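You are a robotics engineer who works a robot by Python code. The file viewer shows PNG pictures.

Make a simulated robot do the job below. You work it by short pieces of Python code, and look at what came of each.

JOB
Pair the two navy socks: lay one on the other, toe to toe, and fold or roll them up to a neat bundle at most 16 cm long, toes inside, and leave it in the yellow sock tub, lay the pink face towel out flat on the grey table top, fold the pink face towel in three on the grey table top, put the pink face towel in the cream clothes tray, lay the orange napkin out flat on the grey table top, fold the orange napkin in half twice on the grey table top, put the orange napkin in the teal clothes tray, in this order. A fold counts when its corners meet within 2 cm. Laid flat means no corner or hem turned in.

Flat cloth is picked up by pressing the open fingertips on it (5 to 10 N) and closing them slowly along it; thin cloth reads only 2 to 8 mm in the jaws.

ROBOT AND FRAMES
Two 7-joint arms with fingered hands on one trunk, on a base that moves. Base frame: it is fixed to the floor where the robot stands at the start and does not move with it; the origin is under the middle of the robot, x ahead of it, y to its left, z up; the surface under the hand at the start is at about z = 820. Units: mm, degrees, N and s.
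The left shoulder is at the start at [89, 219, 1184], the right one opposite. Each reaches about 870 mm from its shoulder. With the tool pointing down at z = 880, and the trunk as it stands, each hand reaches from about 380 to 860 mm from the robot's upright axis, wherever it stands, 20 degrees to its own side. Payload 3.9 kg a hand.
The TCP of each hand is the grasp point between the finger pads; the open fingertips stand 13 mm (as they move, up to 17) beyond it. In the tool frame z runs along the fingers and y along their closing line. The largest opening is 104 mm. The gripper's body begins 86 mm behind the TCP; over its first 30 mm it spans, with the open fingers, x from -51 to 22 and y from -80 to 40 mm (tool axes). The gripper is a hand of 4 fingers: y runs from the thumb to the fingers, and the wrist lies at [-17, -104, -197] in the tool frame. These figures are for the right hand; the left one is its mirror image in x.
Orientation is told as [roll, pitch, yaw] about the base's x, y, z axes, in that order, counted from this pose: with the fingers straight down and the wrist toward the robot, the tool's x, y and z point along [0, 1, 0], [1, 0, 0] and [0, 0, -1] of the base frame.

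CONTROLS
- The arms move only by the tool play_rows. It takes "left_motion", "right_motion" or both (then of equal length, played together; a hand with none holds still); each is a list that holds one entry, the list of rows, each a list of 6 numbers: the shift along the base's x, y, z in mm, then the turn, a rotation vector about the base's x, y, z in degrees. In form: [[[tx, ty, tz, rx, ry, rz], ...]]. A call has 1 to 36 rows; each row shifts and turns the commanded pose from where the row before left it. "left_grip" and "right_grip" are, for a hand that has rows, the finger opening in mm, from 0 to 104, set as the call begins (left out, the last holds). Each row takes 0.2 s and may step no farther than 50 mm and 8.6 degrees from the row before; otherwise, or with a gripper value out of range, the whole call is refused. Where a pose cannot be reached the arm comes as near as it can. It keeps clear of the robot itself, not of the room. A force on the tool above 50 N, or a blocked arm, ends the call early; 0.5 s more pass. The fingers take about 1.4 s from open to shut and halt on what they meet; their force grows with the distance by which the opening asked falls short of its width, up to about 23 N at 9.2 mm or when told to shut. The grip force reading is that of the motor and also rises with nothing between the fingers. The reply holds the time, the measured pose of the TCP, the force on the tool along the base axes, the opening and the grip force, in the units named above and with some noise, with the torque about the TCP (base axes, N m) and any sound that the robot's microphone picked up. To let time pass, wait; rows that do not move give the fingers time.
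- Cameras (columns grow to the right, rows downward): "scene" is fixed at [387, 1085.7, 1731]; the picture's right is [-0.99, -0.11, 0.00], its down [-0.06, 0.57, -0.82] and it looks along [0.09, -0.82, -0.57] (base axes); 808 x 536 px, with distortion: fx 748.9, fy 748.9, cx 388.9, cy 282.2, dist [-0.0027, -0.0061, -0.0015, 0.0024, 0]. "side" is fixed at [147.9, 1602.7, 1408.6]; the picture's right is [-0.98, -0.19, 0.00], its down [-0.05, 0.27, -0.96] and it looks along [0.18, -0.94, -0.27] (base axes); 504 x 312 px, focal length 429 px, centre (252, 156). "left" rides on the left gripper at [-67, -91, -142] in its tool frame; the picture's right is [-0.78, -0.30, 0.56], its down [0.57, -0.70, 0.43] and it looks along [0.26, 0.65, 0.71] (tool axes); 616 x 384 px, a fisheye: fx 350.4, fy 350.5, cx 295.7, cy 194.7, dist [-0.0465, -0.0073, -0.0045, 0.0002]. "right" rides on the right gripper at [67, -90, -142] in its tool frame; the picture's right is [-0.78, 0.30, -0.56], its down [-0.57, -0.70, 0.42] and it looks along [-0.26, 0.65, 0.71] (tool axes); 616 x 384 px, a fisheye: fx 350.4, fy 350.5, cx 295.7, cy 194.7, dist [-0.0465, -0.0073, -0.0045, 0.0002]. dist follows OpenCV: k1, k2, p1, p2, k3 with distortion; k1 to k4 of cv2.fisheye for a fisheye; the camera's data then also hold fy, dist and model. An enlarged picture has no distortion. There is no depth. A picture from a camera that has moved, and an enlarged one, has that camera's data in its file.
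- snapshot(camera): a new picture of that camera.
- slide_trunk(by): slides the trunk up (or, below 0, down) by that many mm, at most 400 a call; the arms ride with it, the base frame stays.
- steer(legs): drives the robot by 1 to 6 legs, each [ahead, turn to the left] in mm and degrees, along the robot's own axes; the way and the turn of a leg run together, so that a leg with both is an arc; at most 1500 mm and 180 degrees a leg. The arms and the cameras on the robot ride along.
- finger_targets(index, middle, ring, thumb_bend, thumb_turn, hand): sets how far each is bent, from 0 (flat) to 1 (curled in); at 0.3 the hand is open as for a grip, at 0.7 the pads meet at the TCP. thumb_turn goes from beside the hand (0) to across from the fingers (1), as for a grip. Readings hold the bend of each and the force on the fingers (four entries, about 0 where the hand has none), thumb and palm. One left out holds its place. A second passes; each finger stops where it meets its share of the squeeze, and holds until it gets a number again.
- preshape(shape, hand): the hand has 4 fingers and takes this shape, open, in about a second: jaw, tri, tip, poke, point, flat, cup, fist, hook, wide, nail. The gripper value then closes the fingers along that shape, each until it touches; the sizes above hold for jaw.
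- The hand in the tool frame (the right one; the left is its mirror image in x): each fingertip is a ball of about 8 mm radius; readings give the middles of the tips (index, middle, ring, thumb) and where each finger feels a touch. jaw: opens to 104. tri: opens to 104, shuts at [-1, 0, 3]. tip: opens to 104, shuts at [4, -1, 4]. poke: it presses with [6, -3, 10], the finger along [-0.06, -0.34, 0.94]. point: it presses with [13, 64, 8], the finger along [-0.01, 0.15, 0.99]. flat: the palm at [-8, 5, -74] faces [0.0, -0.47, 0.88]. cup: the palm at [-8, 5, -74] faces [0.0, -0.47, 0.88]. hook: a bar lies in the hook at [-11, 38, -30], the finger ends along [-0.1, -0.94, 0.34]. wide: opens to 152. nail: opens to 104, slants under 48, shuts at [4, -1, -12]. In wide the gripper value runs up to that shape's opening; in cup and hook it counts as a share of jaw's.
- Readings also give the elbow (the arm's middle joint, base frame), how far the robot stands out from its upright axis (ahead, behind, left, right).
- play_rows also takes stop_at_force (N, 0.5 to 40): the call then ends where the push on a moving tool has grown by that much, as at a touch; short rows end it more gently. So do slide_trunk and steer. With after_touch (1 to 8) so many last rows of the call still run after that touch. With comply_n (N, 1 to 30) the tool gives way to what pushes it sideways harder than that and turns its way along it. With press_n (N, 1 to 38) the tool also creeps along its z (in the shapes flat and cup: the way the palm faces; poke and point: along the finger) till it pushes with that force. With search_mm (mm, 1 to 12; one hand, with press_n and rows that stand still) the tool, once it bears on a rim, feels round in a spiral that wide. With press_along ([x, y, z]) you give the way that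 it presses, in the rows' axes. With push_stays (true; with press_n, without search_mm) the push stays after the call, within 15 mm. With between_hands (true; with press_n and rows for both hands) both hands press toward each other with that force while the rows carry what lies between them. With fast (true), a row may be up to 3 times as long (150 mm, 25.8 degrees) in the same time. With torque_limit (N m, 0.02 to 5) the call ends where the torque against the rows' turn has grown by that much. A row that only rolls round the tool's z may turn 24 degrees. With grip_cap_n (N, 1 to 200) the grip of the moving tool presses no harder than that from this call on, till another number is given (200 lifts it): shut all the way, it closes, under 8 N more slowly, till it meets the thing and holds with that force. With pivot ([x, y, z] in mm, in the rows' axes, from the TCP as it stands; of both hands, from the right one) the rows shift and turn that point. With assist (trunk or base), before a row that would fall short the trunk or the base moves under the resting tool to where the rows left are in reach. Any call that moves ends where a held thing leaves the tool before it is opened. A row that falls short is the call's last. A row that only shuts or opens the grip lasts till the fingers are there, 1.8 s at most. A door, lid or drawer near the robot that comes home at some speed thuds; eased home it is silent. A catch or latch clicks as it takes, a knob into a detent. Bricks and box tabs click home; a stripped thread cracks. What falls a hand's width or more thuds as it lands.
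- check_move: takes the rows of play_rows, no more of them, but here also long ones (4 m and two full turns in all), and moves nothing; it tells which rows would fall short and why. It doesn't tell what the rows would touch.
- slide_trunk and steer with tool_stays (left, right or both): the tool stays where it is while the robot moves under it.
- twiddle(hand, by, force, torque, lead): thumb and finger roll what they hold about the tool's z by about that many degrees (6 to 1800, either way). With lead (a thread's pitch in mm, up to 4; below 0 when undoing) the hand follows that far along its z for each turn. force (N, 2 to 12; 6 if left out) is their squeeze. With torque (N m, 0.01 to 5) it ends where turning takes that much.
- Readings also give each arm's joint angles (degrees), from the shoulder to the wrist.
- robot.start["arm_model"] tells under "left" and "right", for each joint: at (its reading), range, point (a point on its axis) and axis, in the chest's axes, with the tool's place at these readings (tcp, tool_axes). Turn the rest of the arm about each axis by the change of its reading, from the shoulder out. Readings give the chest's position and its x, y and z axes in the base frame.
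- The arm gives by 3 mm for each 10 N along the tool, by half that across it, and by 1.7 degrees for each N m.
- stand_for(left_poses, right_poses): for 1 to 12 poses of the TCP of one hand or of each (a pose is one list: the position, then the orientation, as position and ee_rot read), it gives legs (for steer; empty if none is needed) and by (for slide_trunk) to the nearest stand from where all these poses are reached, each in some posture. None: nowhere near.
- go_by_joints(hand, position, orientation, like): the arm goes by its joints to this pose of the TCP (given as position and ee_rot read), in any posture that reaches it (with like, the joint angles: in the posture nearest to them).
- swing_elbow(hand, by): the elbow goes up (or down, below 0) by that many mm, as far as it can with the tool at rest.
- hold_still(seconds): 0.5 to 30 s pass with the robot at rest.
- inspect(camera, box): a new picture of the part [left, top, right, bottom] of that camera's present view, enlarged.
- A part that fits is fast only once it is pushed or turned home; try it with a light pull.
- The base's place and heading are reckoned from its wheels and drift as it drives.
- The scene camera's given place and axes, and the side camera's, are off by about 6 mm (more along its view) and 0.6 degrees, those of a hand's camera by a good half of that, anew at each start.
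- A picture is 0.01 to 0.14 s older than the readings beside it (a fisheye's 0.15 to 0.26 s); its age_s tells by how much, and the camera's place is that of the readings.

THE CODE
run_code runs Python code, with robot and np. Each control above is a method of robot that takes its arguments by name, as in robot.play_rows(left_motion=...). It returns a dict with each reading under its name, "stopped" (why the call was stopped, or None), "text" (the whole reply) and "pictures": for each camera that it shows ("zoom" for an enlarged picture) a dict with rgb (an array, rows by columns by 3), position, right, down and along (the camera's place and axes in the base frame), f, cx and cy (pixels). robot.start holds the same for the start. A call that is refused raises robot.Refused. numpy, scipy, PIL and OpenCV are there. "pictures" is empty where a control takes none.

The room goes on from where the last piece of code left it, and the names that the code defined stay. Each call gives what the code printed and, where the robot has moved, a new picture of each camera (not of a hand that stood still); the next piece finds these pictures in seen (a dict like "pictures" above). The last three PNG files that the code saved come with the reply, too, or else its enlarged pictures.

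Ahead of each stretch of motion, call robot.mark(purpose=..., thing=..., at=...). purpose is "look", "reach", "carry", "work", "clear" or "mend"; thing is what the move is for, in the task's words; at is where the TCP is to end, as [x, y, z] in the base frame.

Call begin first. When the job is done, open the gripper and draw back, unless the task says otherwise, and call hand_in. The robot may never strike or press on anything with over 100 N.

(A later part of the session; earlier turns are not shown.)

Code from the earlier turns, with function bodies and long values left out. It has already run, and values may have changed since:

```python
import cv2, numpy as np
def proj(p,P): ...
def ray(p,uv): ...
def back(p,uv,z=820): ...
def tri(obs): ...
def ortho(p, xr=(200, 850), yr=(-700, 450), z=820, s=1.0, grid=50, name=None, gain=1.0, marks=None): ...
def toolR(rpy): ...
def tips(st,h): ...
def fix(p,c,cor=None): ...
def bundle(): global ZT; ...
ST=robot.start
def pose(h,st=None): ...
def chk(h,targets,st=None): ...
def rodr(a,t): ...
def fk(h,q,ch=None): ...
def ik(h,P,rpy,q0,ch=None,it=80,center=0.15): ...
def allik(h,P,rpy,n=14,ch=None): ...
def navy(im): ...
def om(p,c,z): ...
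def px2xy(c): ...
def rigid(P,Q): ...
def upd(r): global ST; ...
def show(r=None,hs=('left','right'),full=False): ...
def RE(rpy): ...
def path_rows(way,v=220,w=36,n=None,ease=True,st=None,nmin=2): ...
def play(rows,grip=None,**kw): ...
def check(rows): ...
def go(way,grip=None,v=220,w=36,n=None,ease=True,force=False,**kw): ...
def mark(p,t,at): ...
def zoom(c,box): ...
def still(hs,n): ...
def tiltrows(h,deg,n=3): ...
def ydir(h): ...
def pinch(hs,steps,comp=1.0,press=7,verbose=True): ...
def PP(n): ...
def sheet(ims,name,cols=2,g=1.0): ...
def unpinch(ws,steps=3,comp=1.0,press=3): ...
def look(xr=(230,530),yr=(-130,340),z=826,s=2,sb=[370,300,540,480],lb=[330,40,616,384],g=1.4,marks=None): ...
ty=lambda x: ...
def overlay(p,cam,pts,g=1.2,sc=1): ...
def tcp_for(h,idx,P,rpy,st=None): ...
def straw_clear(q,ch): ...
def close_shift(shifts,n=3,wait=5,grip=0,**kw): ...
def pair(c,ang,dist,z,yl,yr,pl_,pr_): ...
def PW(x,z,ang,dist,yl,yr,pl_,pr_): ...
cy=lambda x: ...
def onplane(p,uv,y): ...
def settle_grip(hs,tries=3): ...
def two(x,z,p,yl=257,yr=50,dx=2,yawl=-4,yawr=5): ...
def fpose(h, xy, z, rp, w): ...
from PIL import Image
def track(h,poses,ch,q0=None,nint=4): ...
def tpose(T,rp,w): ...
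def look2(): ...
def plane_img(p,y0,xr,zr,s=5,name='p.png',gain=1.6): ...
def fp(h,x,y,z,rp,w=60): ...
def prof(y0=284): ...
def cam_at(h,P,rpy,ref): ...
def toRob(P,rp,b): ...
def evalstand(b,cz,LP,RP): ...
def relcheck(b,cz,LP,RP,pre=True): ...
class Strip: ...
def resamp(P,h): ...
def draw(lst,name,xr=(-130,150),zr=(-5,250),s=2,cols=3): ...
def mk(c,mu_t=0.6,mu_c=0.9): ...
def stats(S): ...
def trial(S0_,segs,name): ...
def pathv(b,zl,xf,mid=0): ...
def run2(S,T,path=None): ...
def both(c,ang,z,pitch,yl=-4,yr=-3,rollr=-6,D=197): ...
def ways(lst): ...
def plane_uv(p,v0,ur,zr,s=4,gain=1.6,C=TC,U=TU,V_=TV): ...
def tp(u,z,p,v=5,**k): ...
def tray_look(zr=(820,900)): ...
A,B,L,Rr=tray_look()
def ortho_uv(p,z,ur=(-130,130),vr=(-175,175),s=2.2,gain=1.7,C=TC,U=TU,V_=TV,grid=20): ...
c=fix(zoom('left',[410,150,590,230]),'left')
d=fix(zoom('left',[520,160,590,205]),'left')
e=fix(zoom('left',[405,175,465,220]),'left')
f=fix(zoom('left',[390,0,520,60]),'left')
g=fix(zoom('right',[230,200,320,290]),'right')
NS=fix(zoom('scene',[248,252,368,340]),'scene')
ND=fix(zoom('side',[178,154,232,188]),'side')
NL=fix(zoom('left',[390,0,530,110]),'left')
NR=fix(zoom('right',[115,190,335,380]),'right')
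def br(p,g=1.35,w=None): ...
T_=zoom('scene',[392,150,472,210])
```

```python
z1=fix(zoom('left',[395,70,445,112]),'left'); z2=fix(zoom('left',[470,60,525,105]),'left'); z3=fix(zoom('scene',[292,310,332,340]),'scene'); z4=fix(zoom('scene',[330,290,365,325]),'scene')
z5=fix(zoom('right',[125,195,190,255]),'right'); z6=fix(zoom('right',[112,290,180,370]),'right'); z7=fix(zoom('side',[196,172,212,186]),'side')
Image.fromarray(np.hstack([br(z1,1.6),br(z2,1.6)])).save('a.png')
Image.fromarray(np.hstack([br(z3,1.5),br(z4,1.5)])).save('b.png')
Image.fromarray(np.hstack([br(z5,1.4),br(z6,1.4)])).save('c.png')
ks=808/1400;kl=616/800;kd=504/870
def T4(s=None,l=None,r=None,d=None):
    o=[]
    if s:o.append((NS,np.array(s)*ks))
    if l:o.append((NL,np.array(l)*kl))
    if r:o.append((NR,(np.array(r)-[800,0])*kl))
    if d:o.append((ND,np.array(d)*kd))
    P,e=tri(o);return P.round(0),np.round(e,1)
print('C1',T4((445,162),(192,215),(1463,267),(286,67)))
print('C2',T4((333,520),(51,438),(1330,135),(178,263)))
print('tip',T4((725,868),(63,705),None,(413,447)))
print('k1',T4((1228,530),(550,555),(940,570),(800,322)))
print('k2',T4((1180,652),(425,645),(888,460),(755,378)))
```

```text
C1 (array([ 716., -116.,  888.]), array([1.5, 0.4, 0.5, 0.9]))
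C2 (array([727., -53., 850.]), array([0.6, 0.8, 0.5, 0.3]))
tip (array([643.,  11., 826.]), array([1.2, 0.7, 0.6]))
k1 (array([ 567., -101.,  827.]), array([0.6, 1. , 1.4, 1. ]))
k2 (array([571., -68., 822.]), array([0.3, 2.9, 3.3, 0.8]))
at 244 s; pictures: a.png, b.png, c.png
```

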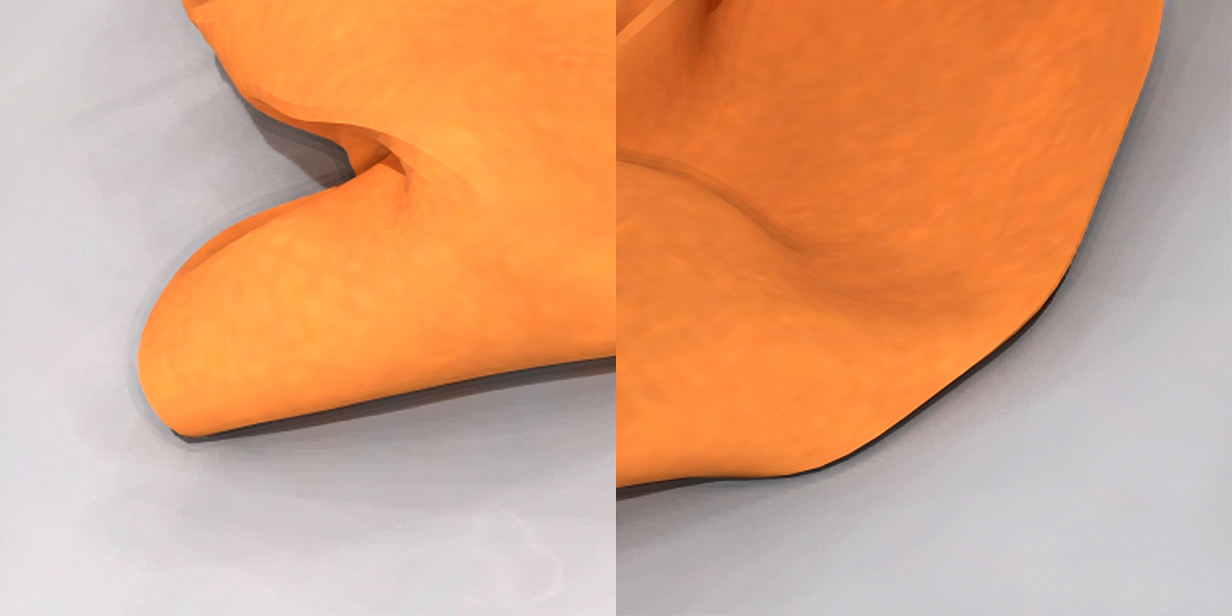

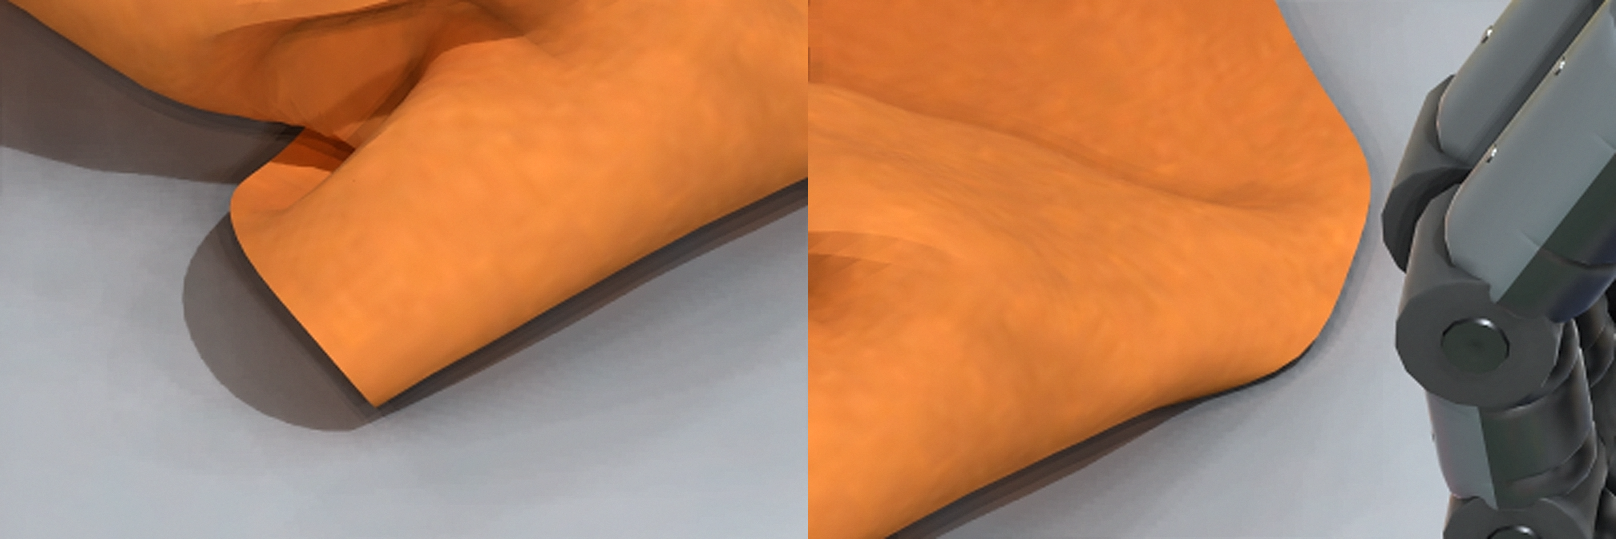

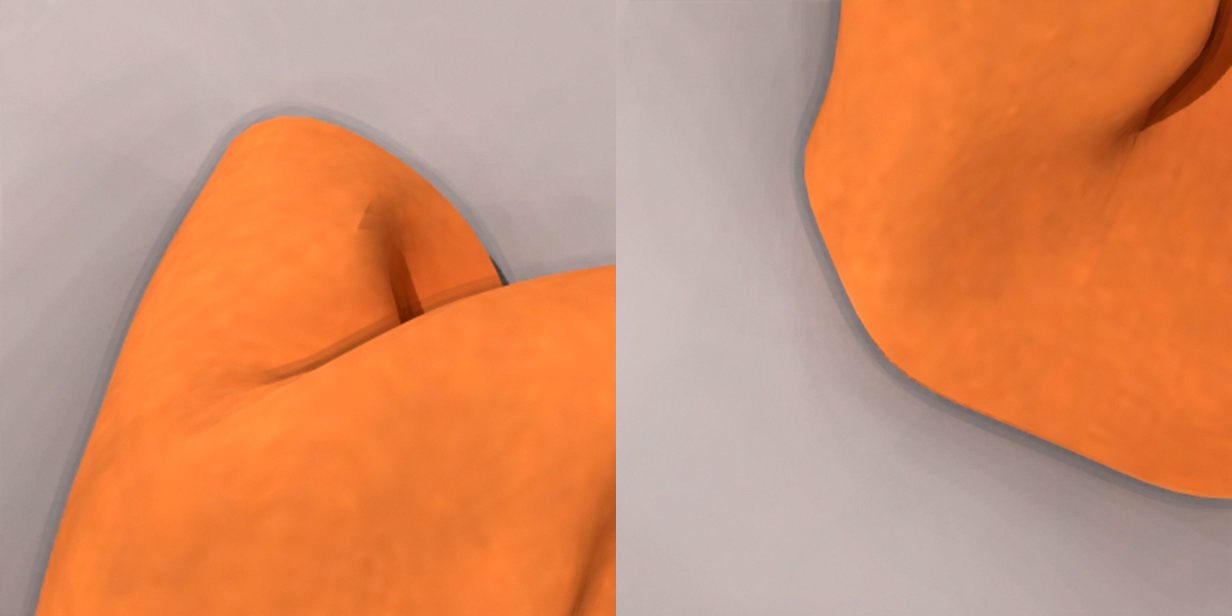

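```python
z1=fix(zoom('left',[405,0,475,45]),'left'); z2=fix(zoom('right',[265,235,330,300]),'right'); z3=fix(zoom('scene',[268,258,318,292]),'scene'); z4=fix(zoom('side',[186,156,212,172]),'side')
Image.fromarray(np.hstack([br(z1,1.6),br(z2,1.5)])).save('a.png')
Image.fromarray(np.hstack([br(z3,1.5)[:500],br(z4,1.5,808)[:500]])).save('b.png')
def curve3(pa,A_,pb,B_):
    B_=np.array(B_,float);Bs=np.vstack([np.linspace(B_[i],B_[i+1],30) for i in range(len(B_)-1)]);out=[]
    for a_ in A_:
        best=min((tri([(pa,a_),(pb,b_)]) for b_ in Bs),key=lambda t:sum(t[1]));out.append(np.r_[best[0],sum(best[1])])
    return np.array(out).round(1)
hs_=np.array([(445,162),(462,185),(490,212),(530,232),(580,241),(640,247),(680,253),(780,268),(850,258),(930,247),(1000,246)])*ks
hr_=(np.array([(1463,267),(1440,277),(1410,297),(1380,335),(1350,375),(1310,412),(1280,470),(1245,540),(1210,608)])-[800,0])*kl
print(curve3(NS,hs_,NR,hr_))
hl_=np.array([(192,215),(200,240),(215,260),(260,272),(310,286),(360,300),(450,297),(530,297),(570,312)])*kl
print(curve3(NS,hs_,NL,hl_))
```

```text
[[ 716.7 -116.1  888.2    2. ]
 [ 714.3 -115.4  884.4    0. ]
 [ 709.1 -114.7  879.1    0.1]
 [ 701.7 -114.5  875.2    0. ]
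 [ 692.8 -117.2  872.     0. ]
 [ 682.  -120.4  869.2    0.1]
 [ 675.  -122.7  866.8    0.1]
 [ 656.3 -125.7  862.6    0. ]
 [ 643.8 -131.5  861.9    0.1]
 [ 629.6 -138.4  860.8    0. ]
 [ 617.1 -145.4  857.1    0.2]]
[[ 717.4 -116.6  887.6    1.7]
 [ 714.1 -114.6  884.9    0.1]
 [ 708.6 -112.5  880.6    0.1]
 [ 701.  -112.   877.     0.1]
 [ 692.5 -115.8  872.9    0.1]
 [ 681.2 -116.8  871.7    0. ]
 [ 673.9 -118.5  869.8    0.1]
 [ 656.3 -125.6  862.7    0. ]
 [ 643.1 -127.9  864.5    0. ]
 [ 628.1 -131.1  866.     0. ]
 [ 616.5 -141.5  860.     0. ]]
at 244 s; pictures: a.png, b.png
```

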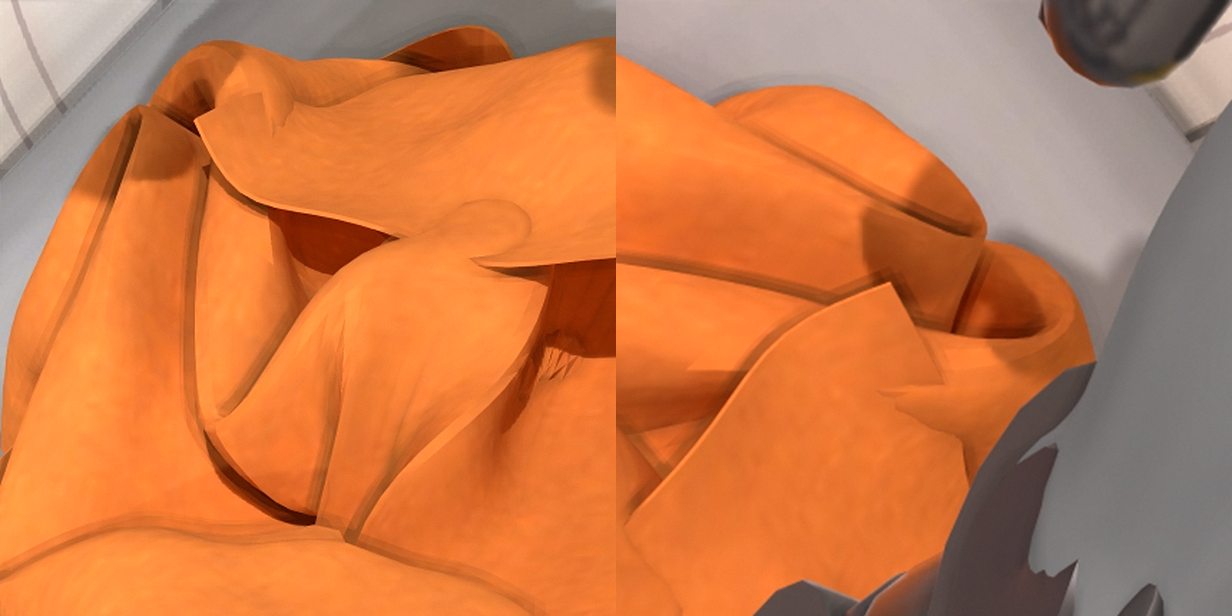

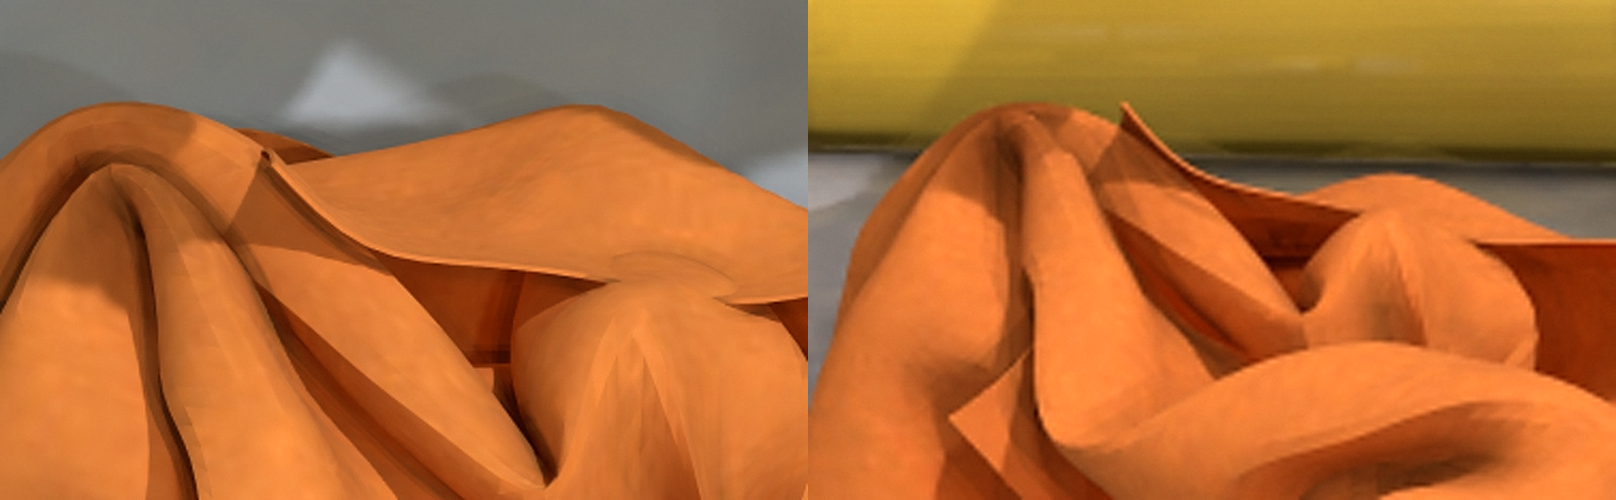

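```python
def tipsat(h,P,rp,w):
    sx=1 if h=='right' else -1
    T=np.array([[10*sx,w/2+8,4],[-11*sx,w/2+8,4],[-33*sx,w/2+8,0],[0,-w/2-8,3]]);return (np.array(P)+T@toolR(rp).T).round(1)
rr=(-20,4,70); PR=tpose((692,-148,880),rr,36); print(PR,tipsat('right',PR,rr,36))
mark('reach','orange napkin',list(PR+[0,0,14]))
rl=(0,-4,-40)
go({'right':[(PR+[-12,0,70],(-16,3,62)),(PR+[0,0,14],rr)],'left':[((520,130,950),(0,-3,-28)),((555,105,915),rl)]},grip={'right':36,'left':36},v=150,w=40)
show(full=True); print(tips(ST,'right').round(1))
def lookC1():
    z2=fix(zoom('right',[235,190,365,320]),'right'); z3=fix(zoom('scene',[262,245,332,298]),'scene'); z4=fix(zoom('side',[184,152,220,176]),'side'); z1=zoom('left',[340,20,500,140])
    Image.fromarray(np.hstack([br(z1,1.6),br(z2,1.5)])).save('a.png')
    Image.fromarray(np.hstack([br(z3,1.5)[:500],br(z4,1.5,808)[:500]])).save('b.png')
lookC1()
```

```text
[ 700.  -123.1  881. ] [[ 701.1  -96.4  872. ]
 [ 719.8 -102.7  879.2]
 [ 738.3 -108.6  890.4]
 [ 692.  -148.   880. ]]
t 246.3 stopped: None
  left [552.2, 104.3, 915.0] [-0.1, -4.3, -39.8] F [0.1, -0.2, 0.4] w 36.1 gf 0.0 ff [0.1, 0.0, 0.0, 0.1, 0.0, 0.0]
     q [22.0, 42.8, -32.2, 118.6, 42.6, -65.9, 11.7] elbow [200.6, 398.3, 1018.4] tips [[-9.1, 26.4, 4.3], [11.0, 25.0, 3.0], [31.6, 26.1, -0.1], [0.1, -26.3, 3.5]]
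  right [700.4, -124.5, 894.7] [-19.9, 4.0, 70.0] F [0.2, 0.3, 0.4] w 37.5 gf 0.0 ff [0.0, 0.0, 0.0, 0.0, 0.0, 0.0]
     q [45.1, 32.8, -37.3, 80.8, 56.2, -61.6, -40.0] elbow [299.2, -338.4, 1059.7] tips [[9.3, 25.5, 4.4], [-10.7, 26.1, 3.8], [-32.2, 26.3, -0.1], [0.5, -26.6, 1.3]]
[[ 702.1  -98.6  885.6]
 [ 720.  -103.9  892.9]
 [ 738.1 -109.5  903.9]
 [ 691.3 -149.5  895.2]]
at 246 s; pictures: scene, right, left, side, a.png, b.png
```

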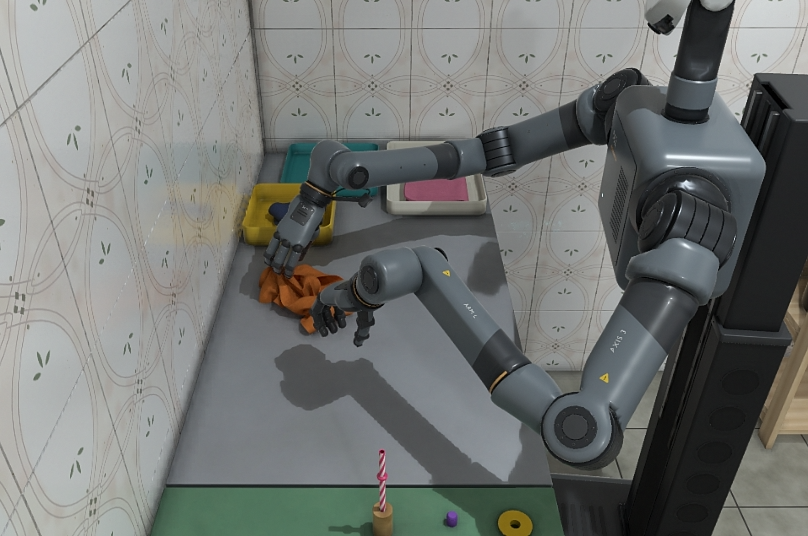

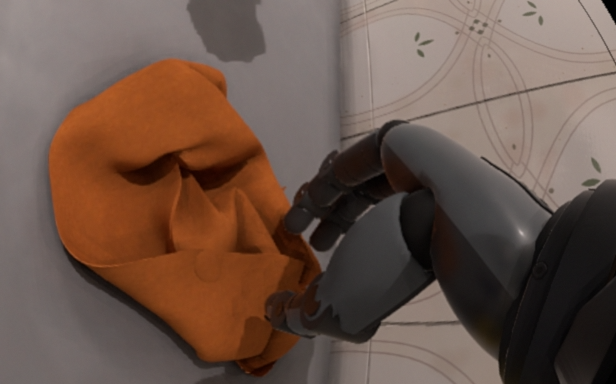

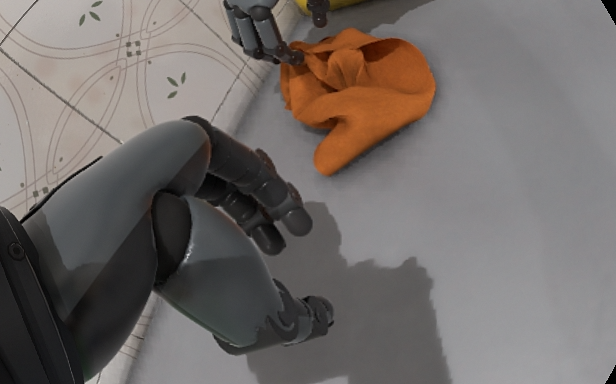

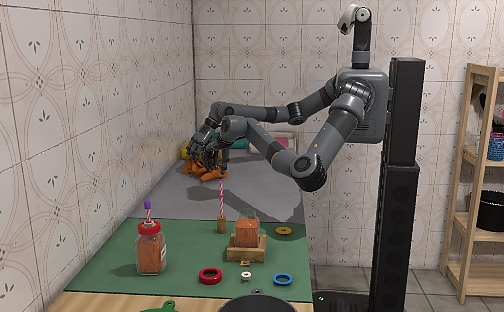

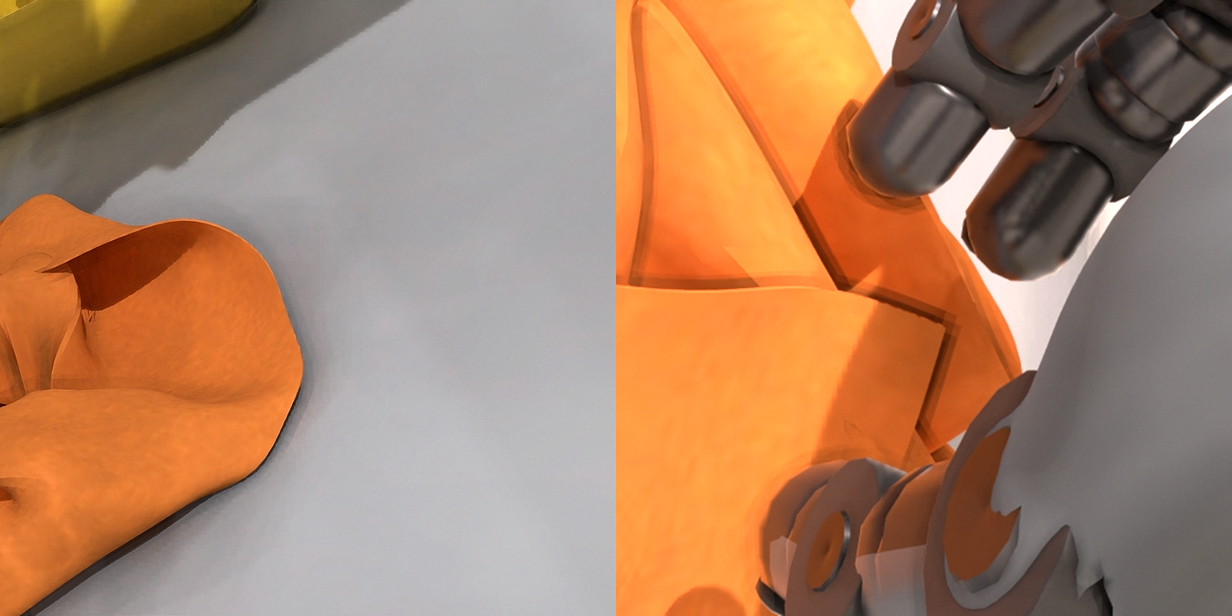

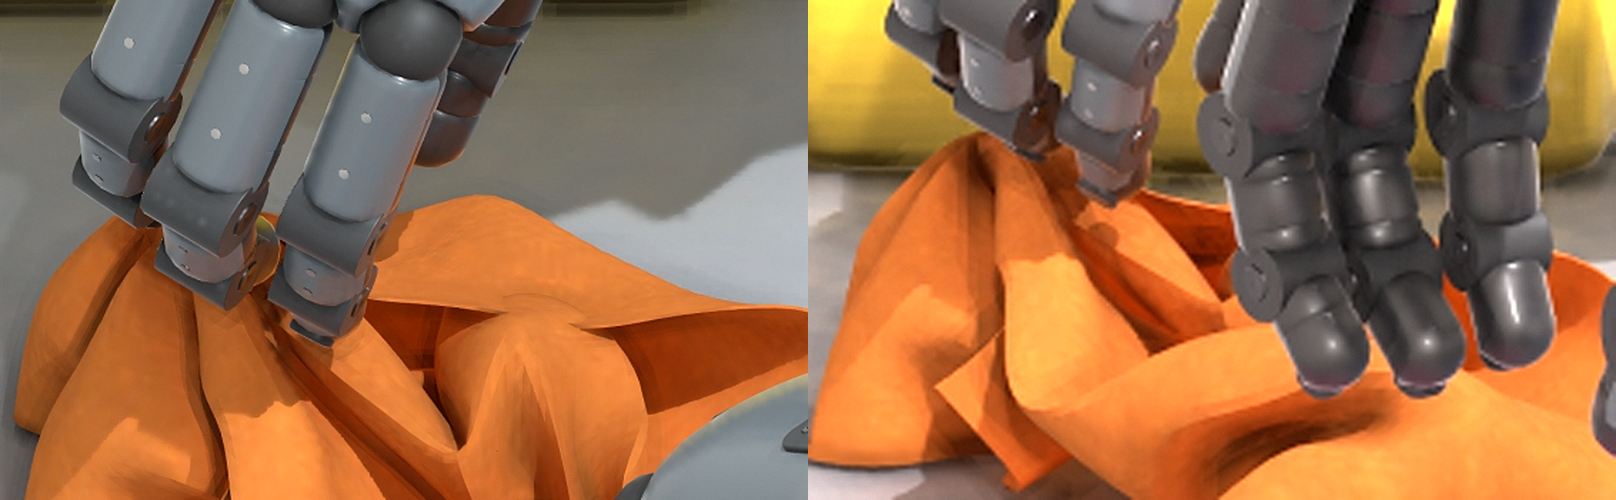

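```python
z2=fix(zoom('right',[235,190,365,320]),'right')
print(proj(z2,np.array([[716.5,-116,888],[701.5,-113.5,876]])), 'seen (329,322)'); print(back(z2,(329,322),888))
print(tri([(z2,(329,322)),(NS,np.array((445,162))*ks),(ND,np.array((286,67))*kd)]))
print([ (proj(z2,t[None])).round(0) for t in tips(ST,'right')])
```

```text
[[347.  315.6]
 [206.7 269.1]] seen (329,322)
[ 713.1 -117.8  888. ]
(array([ 716.6, -117.4,  886.8]), [np.float64(1.3950891337800313), np.float64(1.668242640209736), np.float64(0.3660626761876359)])
[array([[283., 155.]]), array([[403., 232.]]), array([[542., 307.]]), array([[219., 552.]])]
at 246 s; pictures: 618_zoom.png
```

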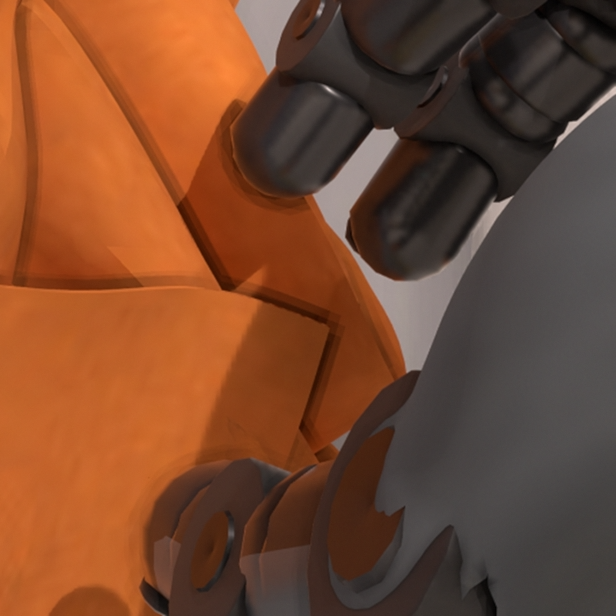

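```python
P1=tpose((688,-150,877),rr,36)
mark('reach','orange napkin',list(P1))
go({'right':[(P1,rr)]},n=3); show(hs=('right',))
z0=zoom('right',[235,190,365,320])
P2=tpose((686,-152,878),(-20,0,70),24)
go({'right':[(P2,(-20,0,70))]},grip={'right':24},n=3); show(hs=('right',)); print(tips(ST,'right').round(1))
def lookC1(z0=None):
    z2=fix(zoom('right',[235,190,365,320]),'right'); z3=fix(zoom('scene',[262,245,332,298]),'scene'); z1=zoom('left',[270,10,370,90])
    Image.fromarray(np.hstack(([br(z0,1.4)] if z0 else [])+[br(z2,1.4)])).save('a.png')
    Image.fromarray(np.hstack([br(z3,1.5),br(z1,1.6)[:539]])).save('b.png')
lookC1(z0)
```

```text
t 247.4 stopped: None
  right [696.1, -125.3, 878.1] [-19.9, 4.0, 70.0] F [1.0, -1.0, -0.4] w 37.5 gf 0.0 ff [0.1, 0.0, 0.0, 0.0, 0.0, 0.0]
t 248.9 stopped: None
  right [690.9, -131.5, 880.7] [-20.0, 0.3, 70.0] F [0.7, -0.1, 0.5] w 23.9 gf 0.0 ff [0.0, 0.1, 0.1, 0.0, 0.0, 0.1]
[[ 689.6 -110.3  873.4]
 [ 707.6 -115.9  881.5]
 [ 724.7 -122.6  890.8]
 [ 684.6 -150.6  878.3]]
at 249 s; pictures: scene, right, side, a.png, b.png
```

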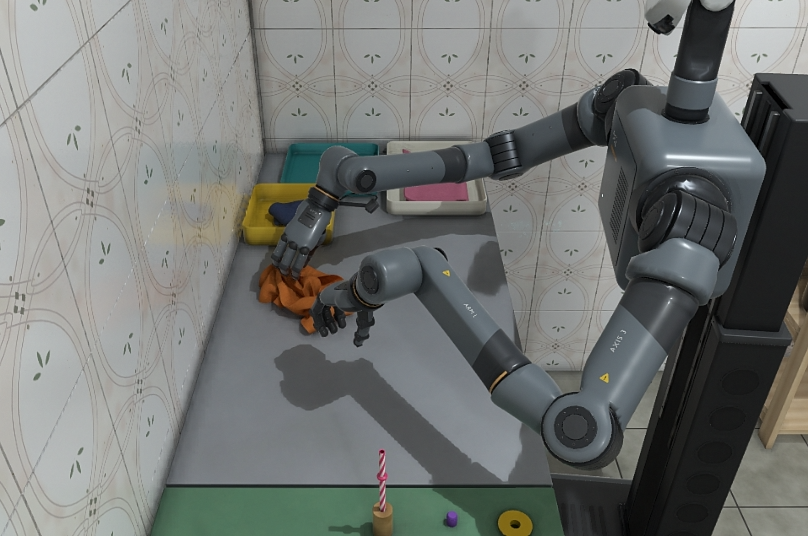

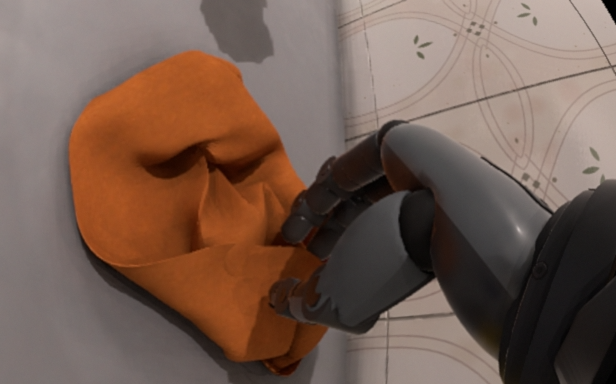

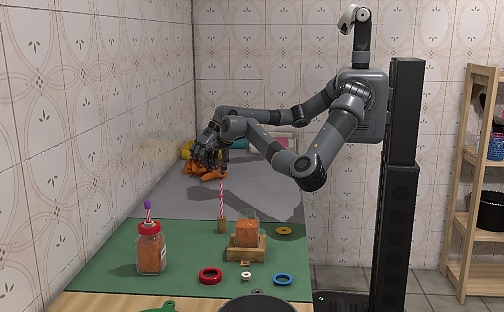

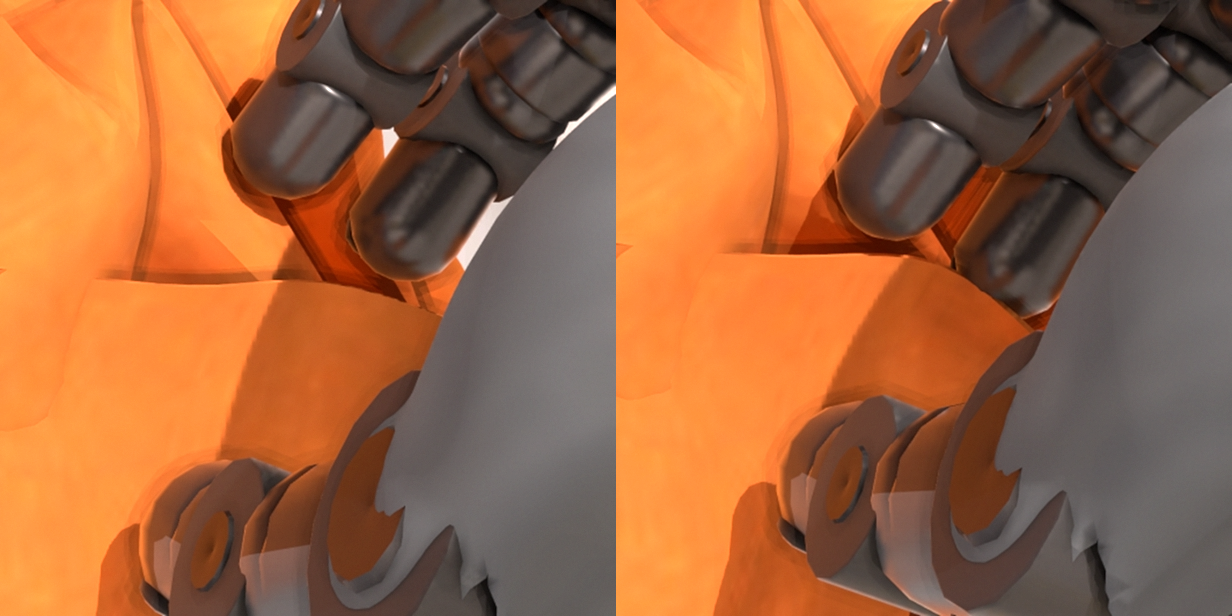

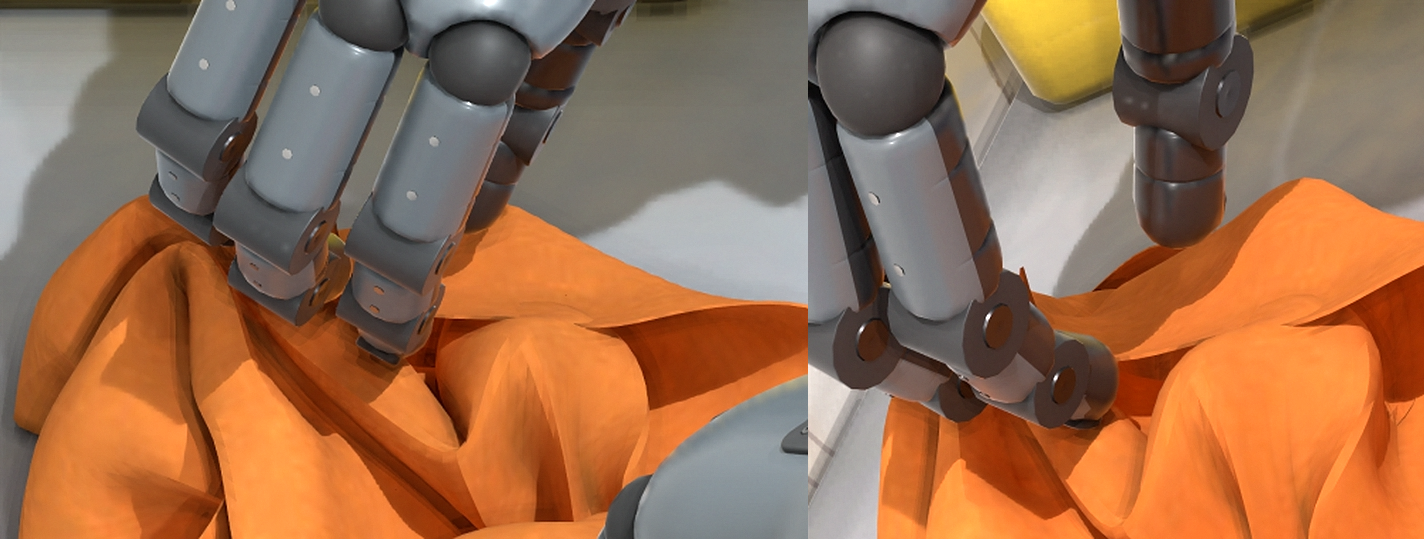

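```python
rr=(-20,-6,68); P2=tpose((682,-154,866.5),rr,24); print(tipsat('right',P2,rr,24))
go({'right':[(P2+[1,4,-1],rr),(P2,rr)]},n=4); show(hs=('right',)); print(tips(ST,'right').round(1))
lookC1()
```

```text
[[ 688.7 -113.3  866.3]
 [ 706.7 -121.4  873.5]
 [ 724.2 -129.7  884.7]
 [ 682.  -154.   866.5]]
t 250.2 stopped: None
  right [688.4, -135.3, 871.6] [-20.2, -6.1, 68.3] F [0.6, 0.5, -0.2] w 23.9 gf 0.1 ff [0.0, 0.0, 0.1, 0.0, 0.1, 0.0]
[[ 688.  -113.5  866.5]
 [ 706.1 -121.6  873.9]
 [ 722.  -128.5  884. ]
 [ 681.7 -153.8  866.9]]
at 250 s; pictures: scene, right, side, a.png, b.png
```

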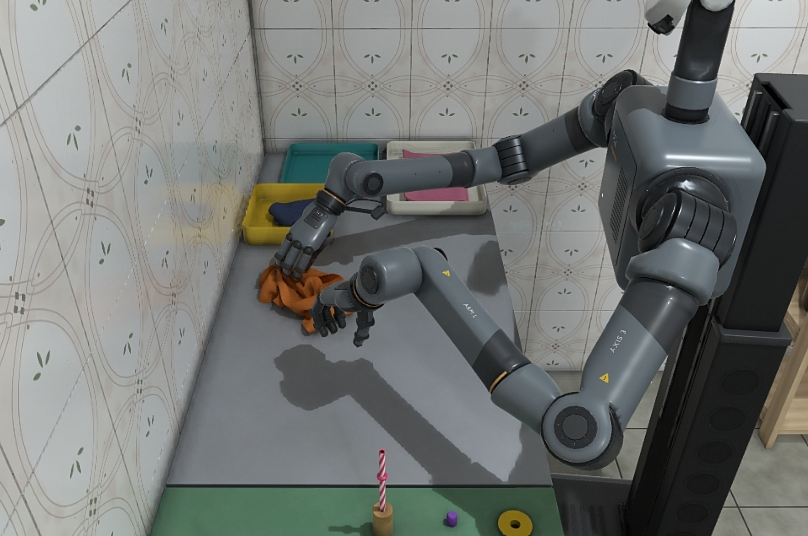

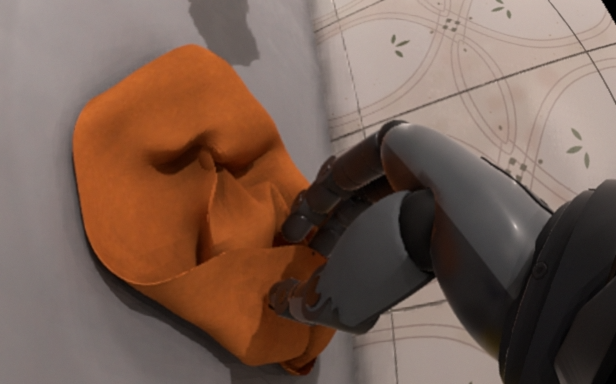

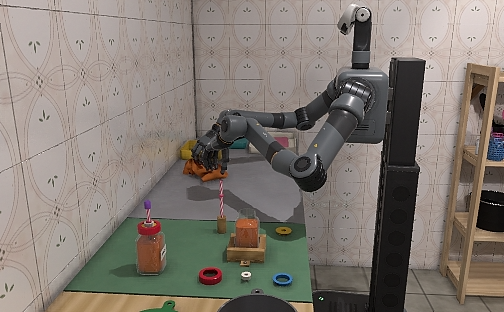

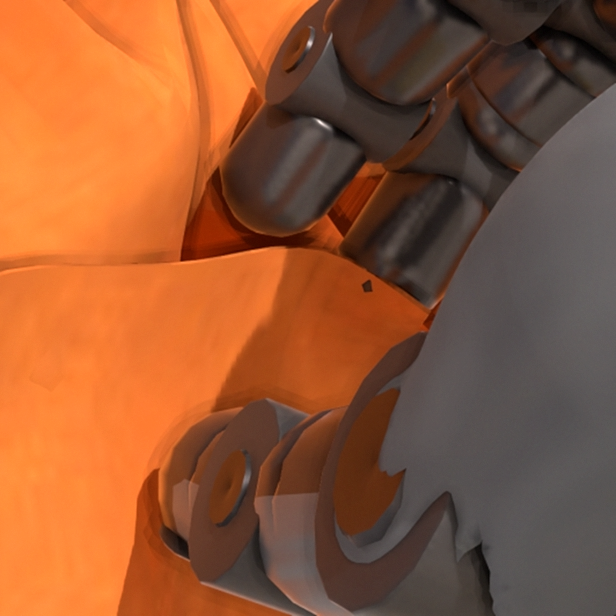

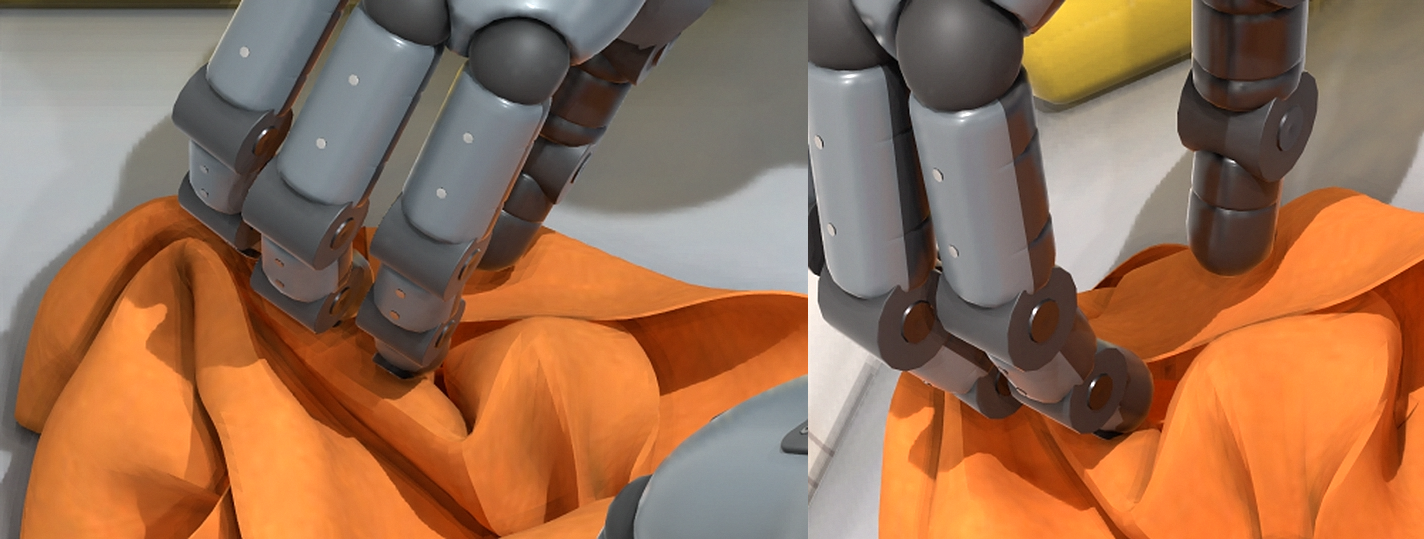

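```python
close_shift({'right':(-1,-3,-2)},n=2,wait=3); settle_grip(('right',)); show(hs=('right',))
z0=zoom('right',[235,190,365,320])
P=np.array(ST['right_position'])
mark('work','orange napkin',list(P+[-25,-25,50]))
go({'right':[(P+[-6,-8,24],(-16,-4,64)),(P+[-25,-25,50],(-10,-2,55))]},v=80); show(hs=('right',))
lookC1(z0)
```

```text
t 252.4 stopped: None
  right [689.0, -138.2, 867.9] [-20.0, -6.4, 68.2] F [0.2, 0.9, 0.3] w 0.0 gf 23.1 ff [0.0, 0.0, 0.1, 0.0, 0.0, 0.0]
t 254.0 stopped: None
  right [663.1, -162.5, 919.2] [-10.1, -2.1, 54.8] F [0.7, -0.7, -0.5] w 0.0 gf 22.9 ff [0.0, 0.1, 0.0, 0.0, 0.0, 0.1]
at 254 s; pictures: scene, right, side, a.png, b.png
```

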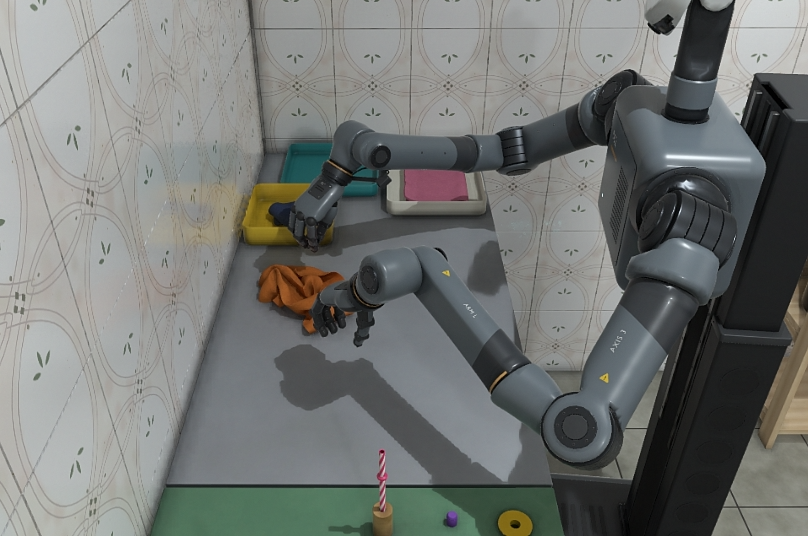

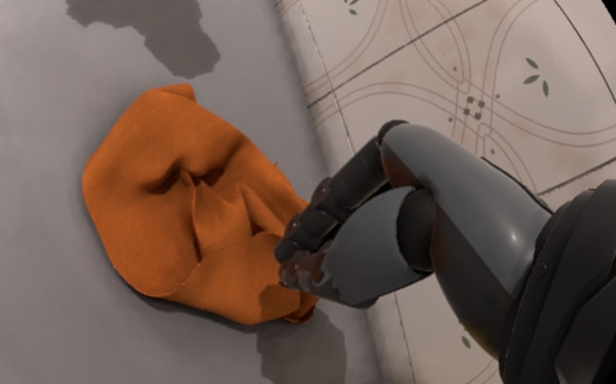

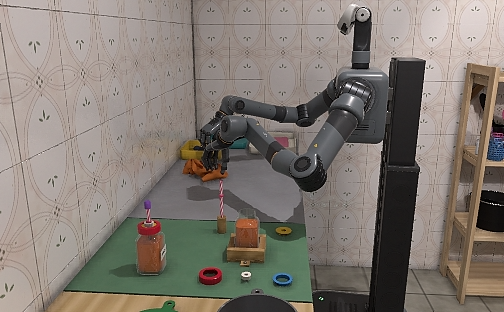

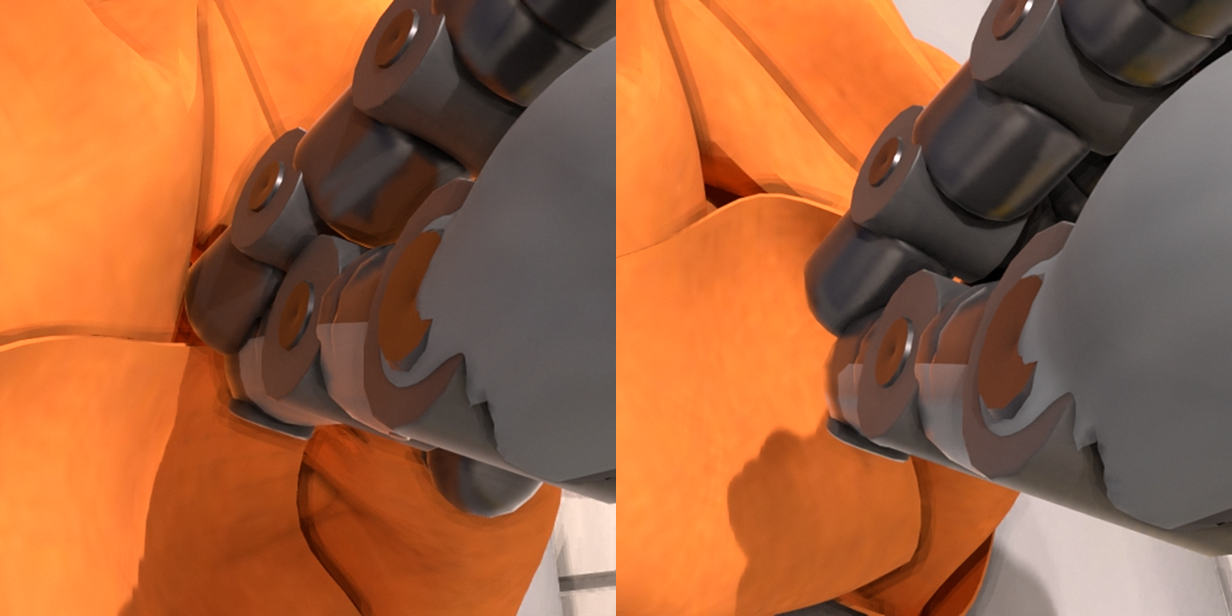

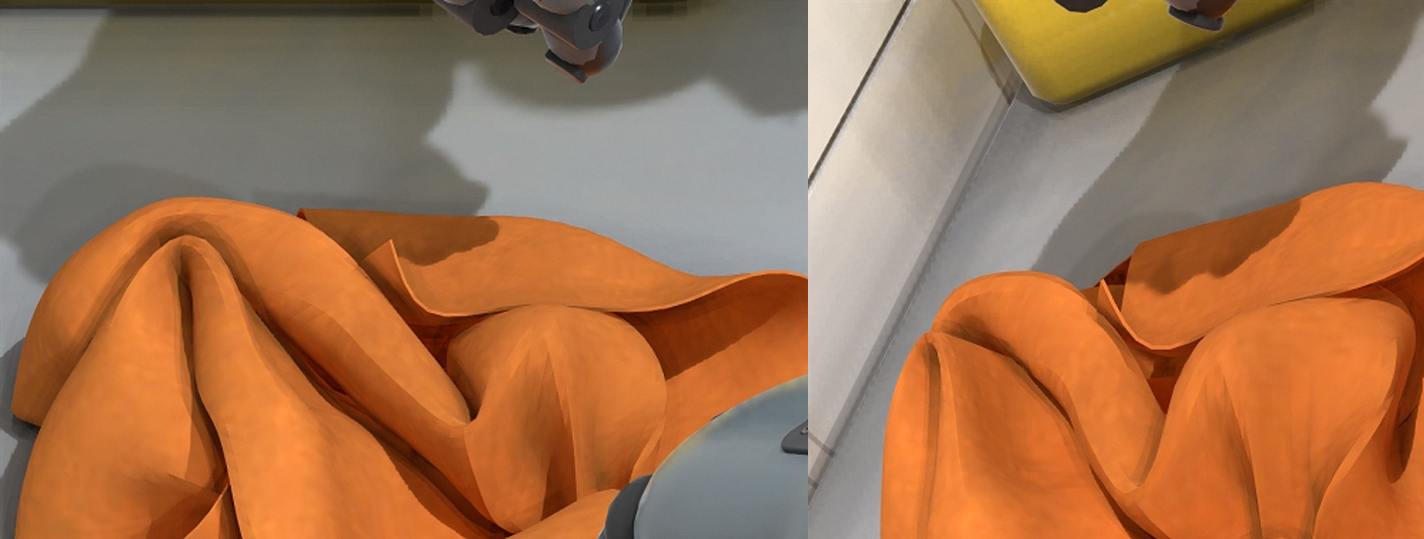

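```python
z3=fix(zoom('scene',[262,245,332,298]),'scene'); z1=fix(zoom('left',[290,20,380,80]),'left'); z2=fix(zoom('right',[190,190,340,340]),'right')
Image.fromarray(np.hstack([br(z1,1.6),br(z2,1.4)])).save('a.png')
z1o=fix(zoom('left',[270,10,370,90]),'left')
print('C1',tri([(z3,(392,240)),(z1o,(1102-808,281))]))
hs_=np.array([(392,240),(400,265),(415,295),(440,313),(480,316),(530,308),(600,312),(660,308),(720,285),(780,273)],float)
hl_=np.array([(1102,281),(1110,305),(1135,338),(1165,348),(1200,335),(1240,312),(1290,298),(1350,282),(1423,248)],float)-[808,0]
print(curve3(z3,hs_,z1o,hl_))
print('far fold end',tri([(z3,(300,209)),(z1o,(1140-808,243))]))
bs=np.array([(260,207),(320,235),(370,280),(420,340),(465,415)],float); bl=np.array([(1020,272),(1060,278),(1100,310),(1140,365),(1165,415)],float)-[808,0]
print('blade',curve3(z3,bs,z1o,bl))
```

```text
C1 (array([ 696.9, -130.5,  878. ]), [np.float64(0.48316888522389184), np.float64(0.483168885223849)])
[[ 696.9 -130.5  877.5    0.1]
 [ 694.9 -127.5  873.7    0. ]
 [ 710.8 -201.   814.2    0. ]
 [ 686.9 -125.1  864.8    0.8]
 [ 676.3 -114.7  872.4    1.3]
 [ 663.1 -101.8  883.5    0. ]
 [ 645.7  -85.5  895.4    0.2]
 [ 633.3  -82.6  899.2    0. ]
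 [ 615.3  -52.5  926.8    0. ]
 [ 601.4  -39.6  939.4    0. ]]
far fold end (array([ 726.5, -173.4,  854.6]), [np.float64(0.7788349858931868), np.float64(0.7788349858929416)])
blade [[ 727.8 -147.1  871.8    0. ]
 [ 714.1 -140.2  870.8    0. ]
 [ 702.4 -131.8  866.4    0. ]
 [ 690.2 -120.   861.1    0.1]
 [ 678.4 -105.7  859.7    9.7]]
at 257 s; pictures: a.png
```

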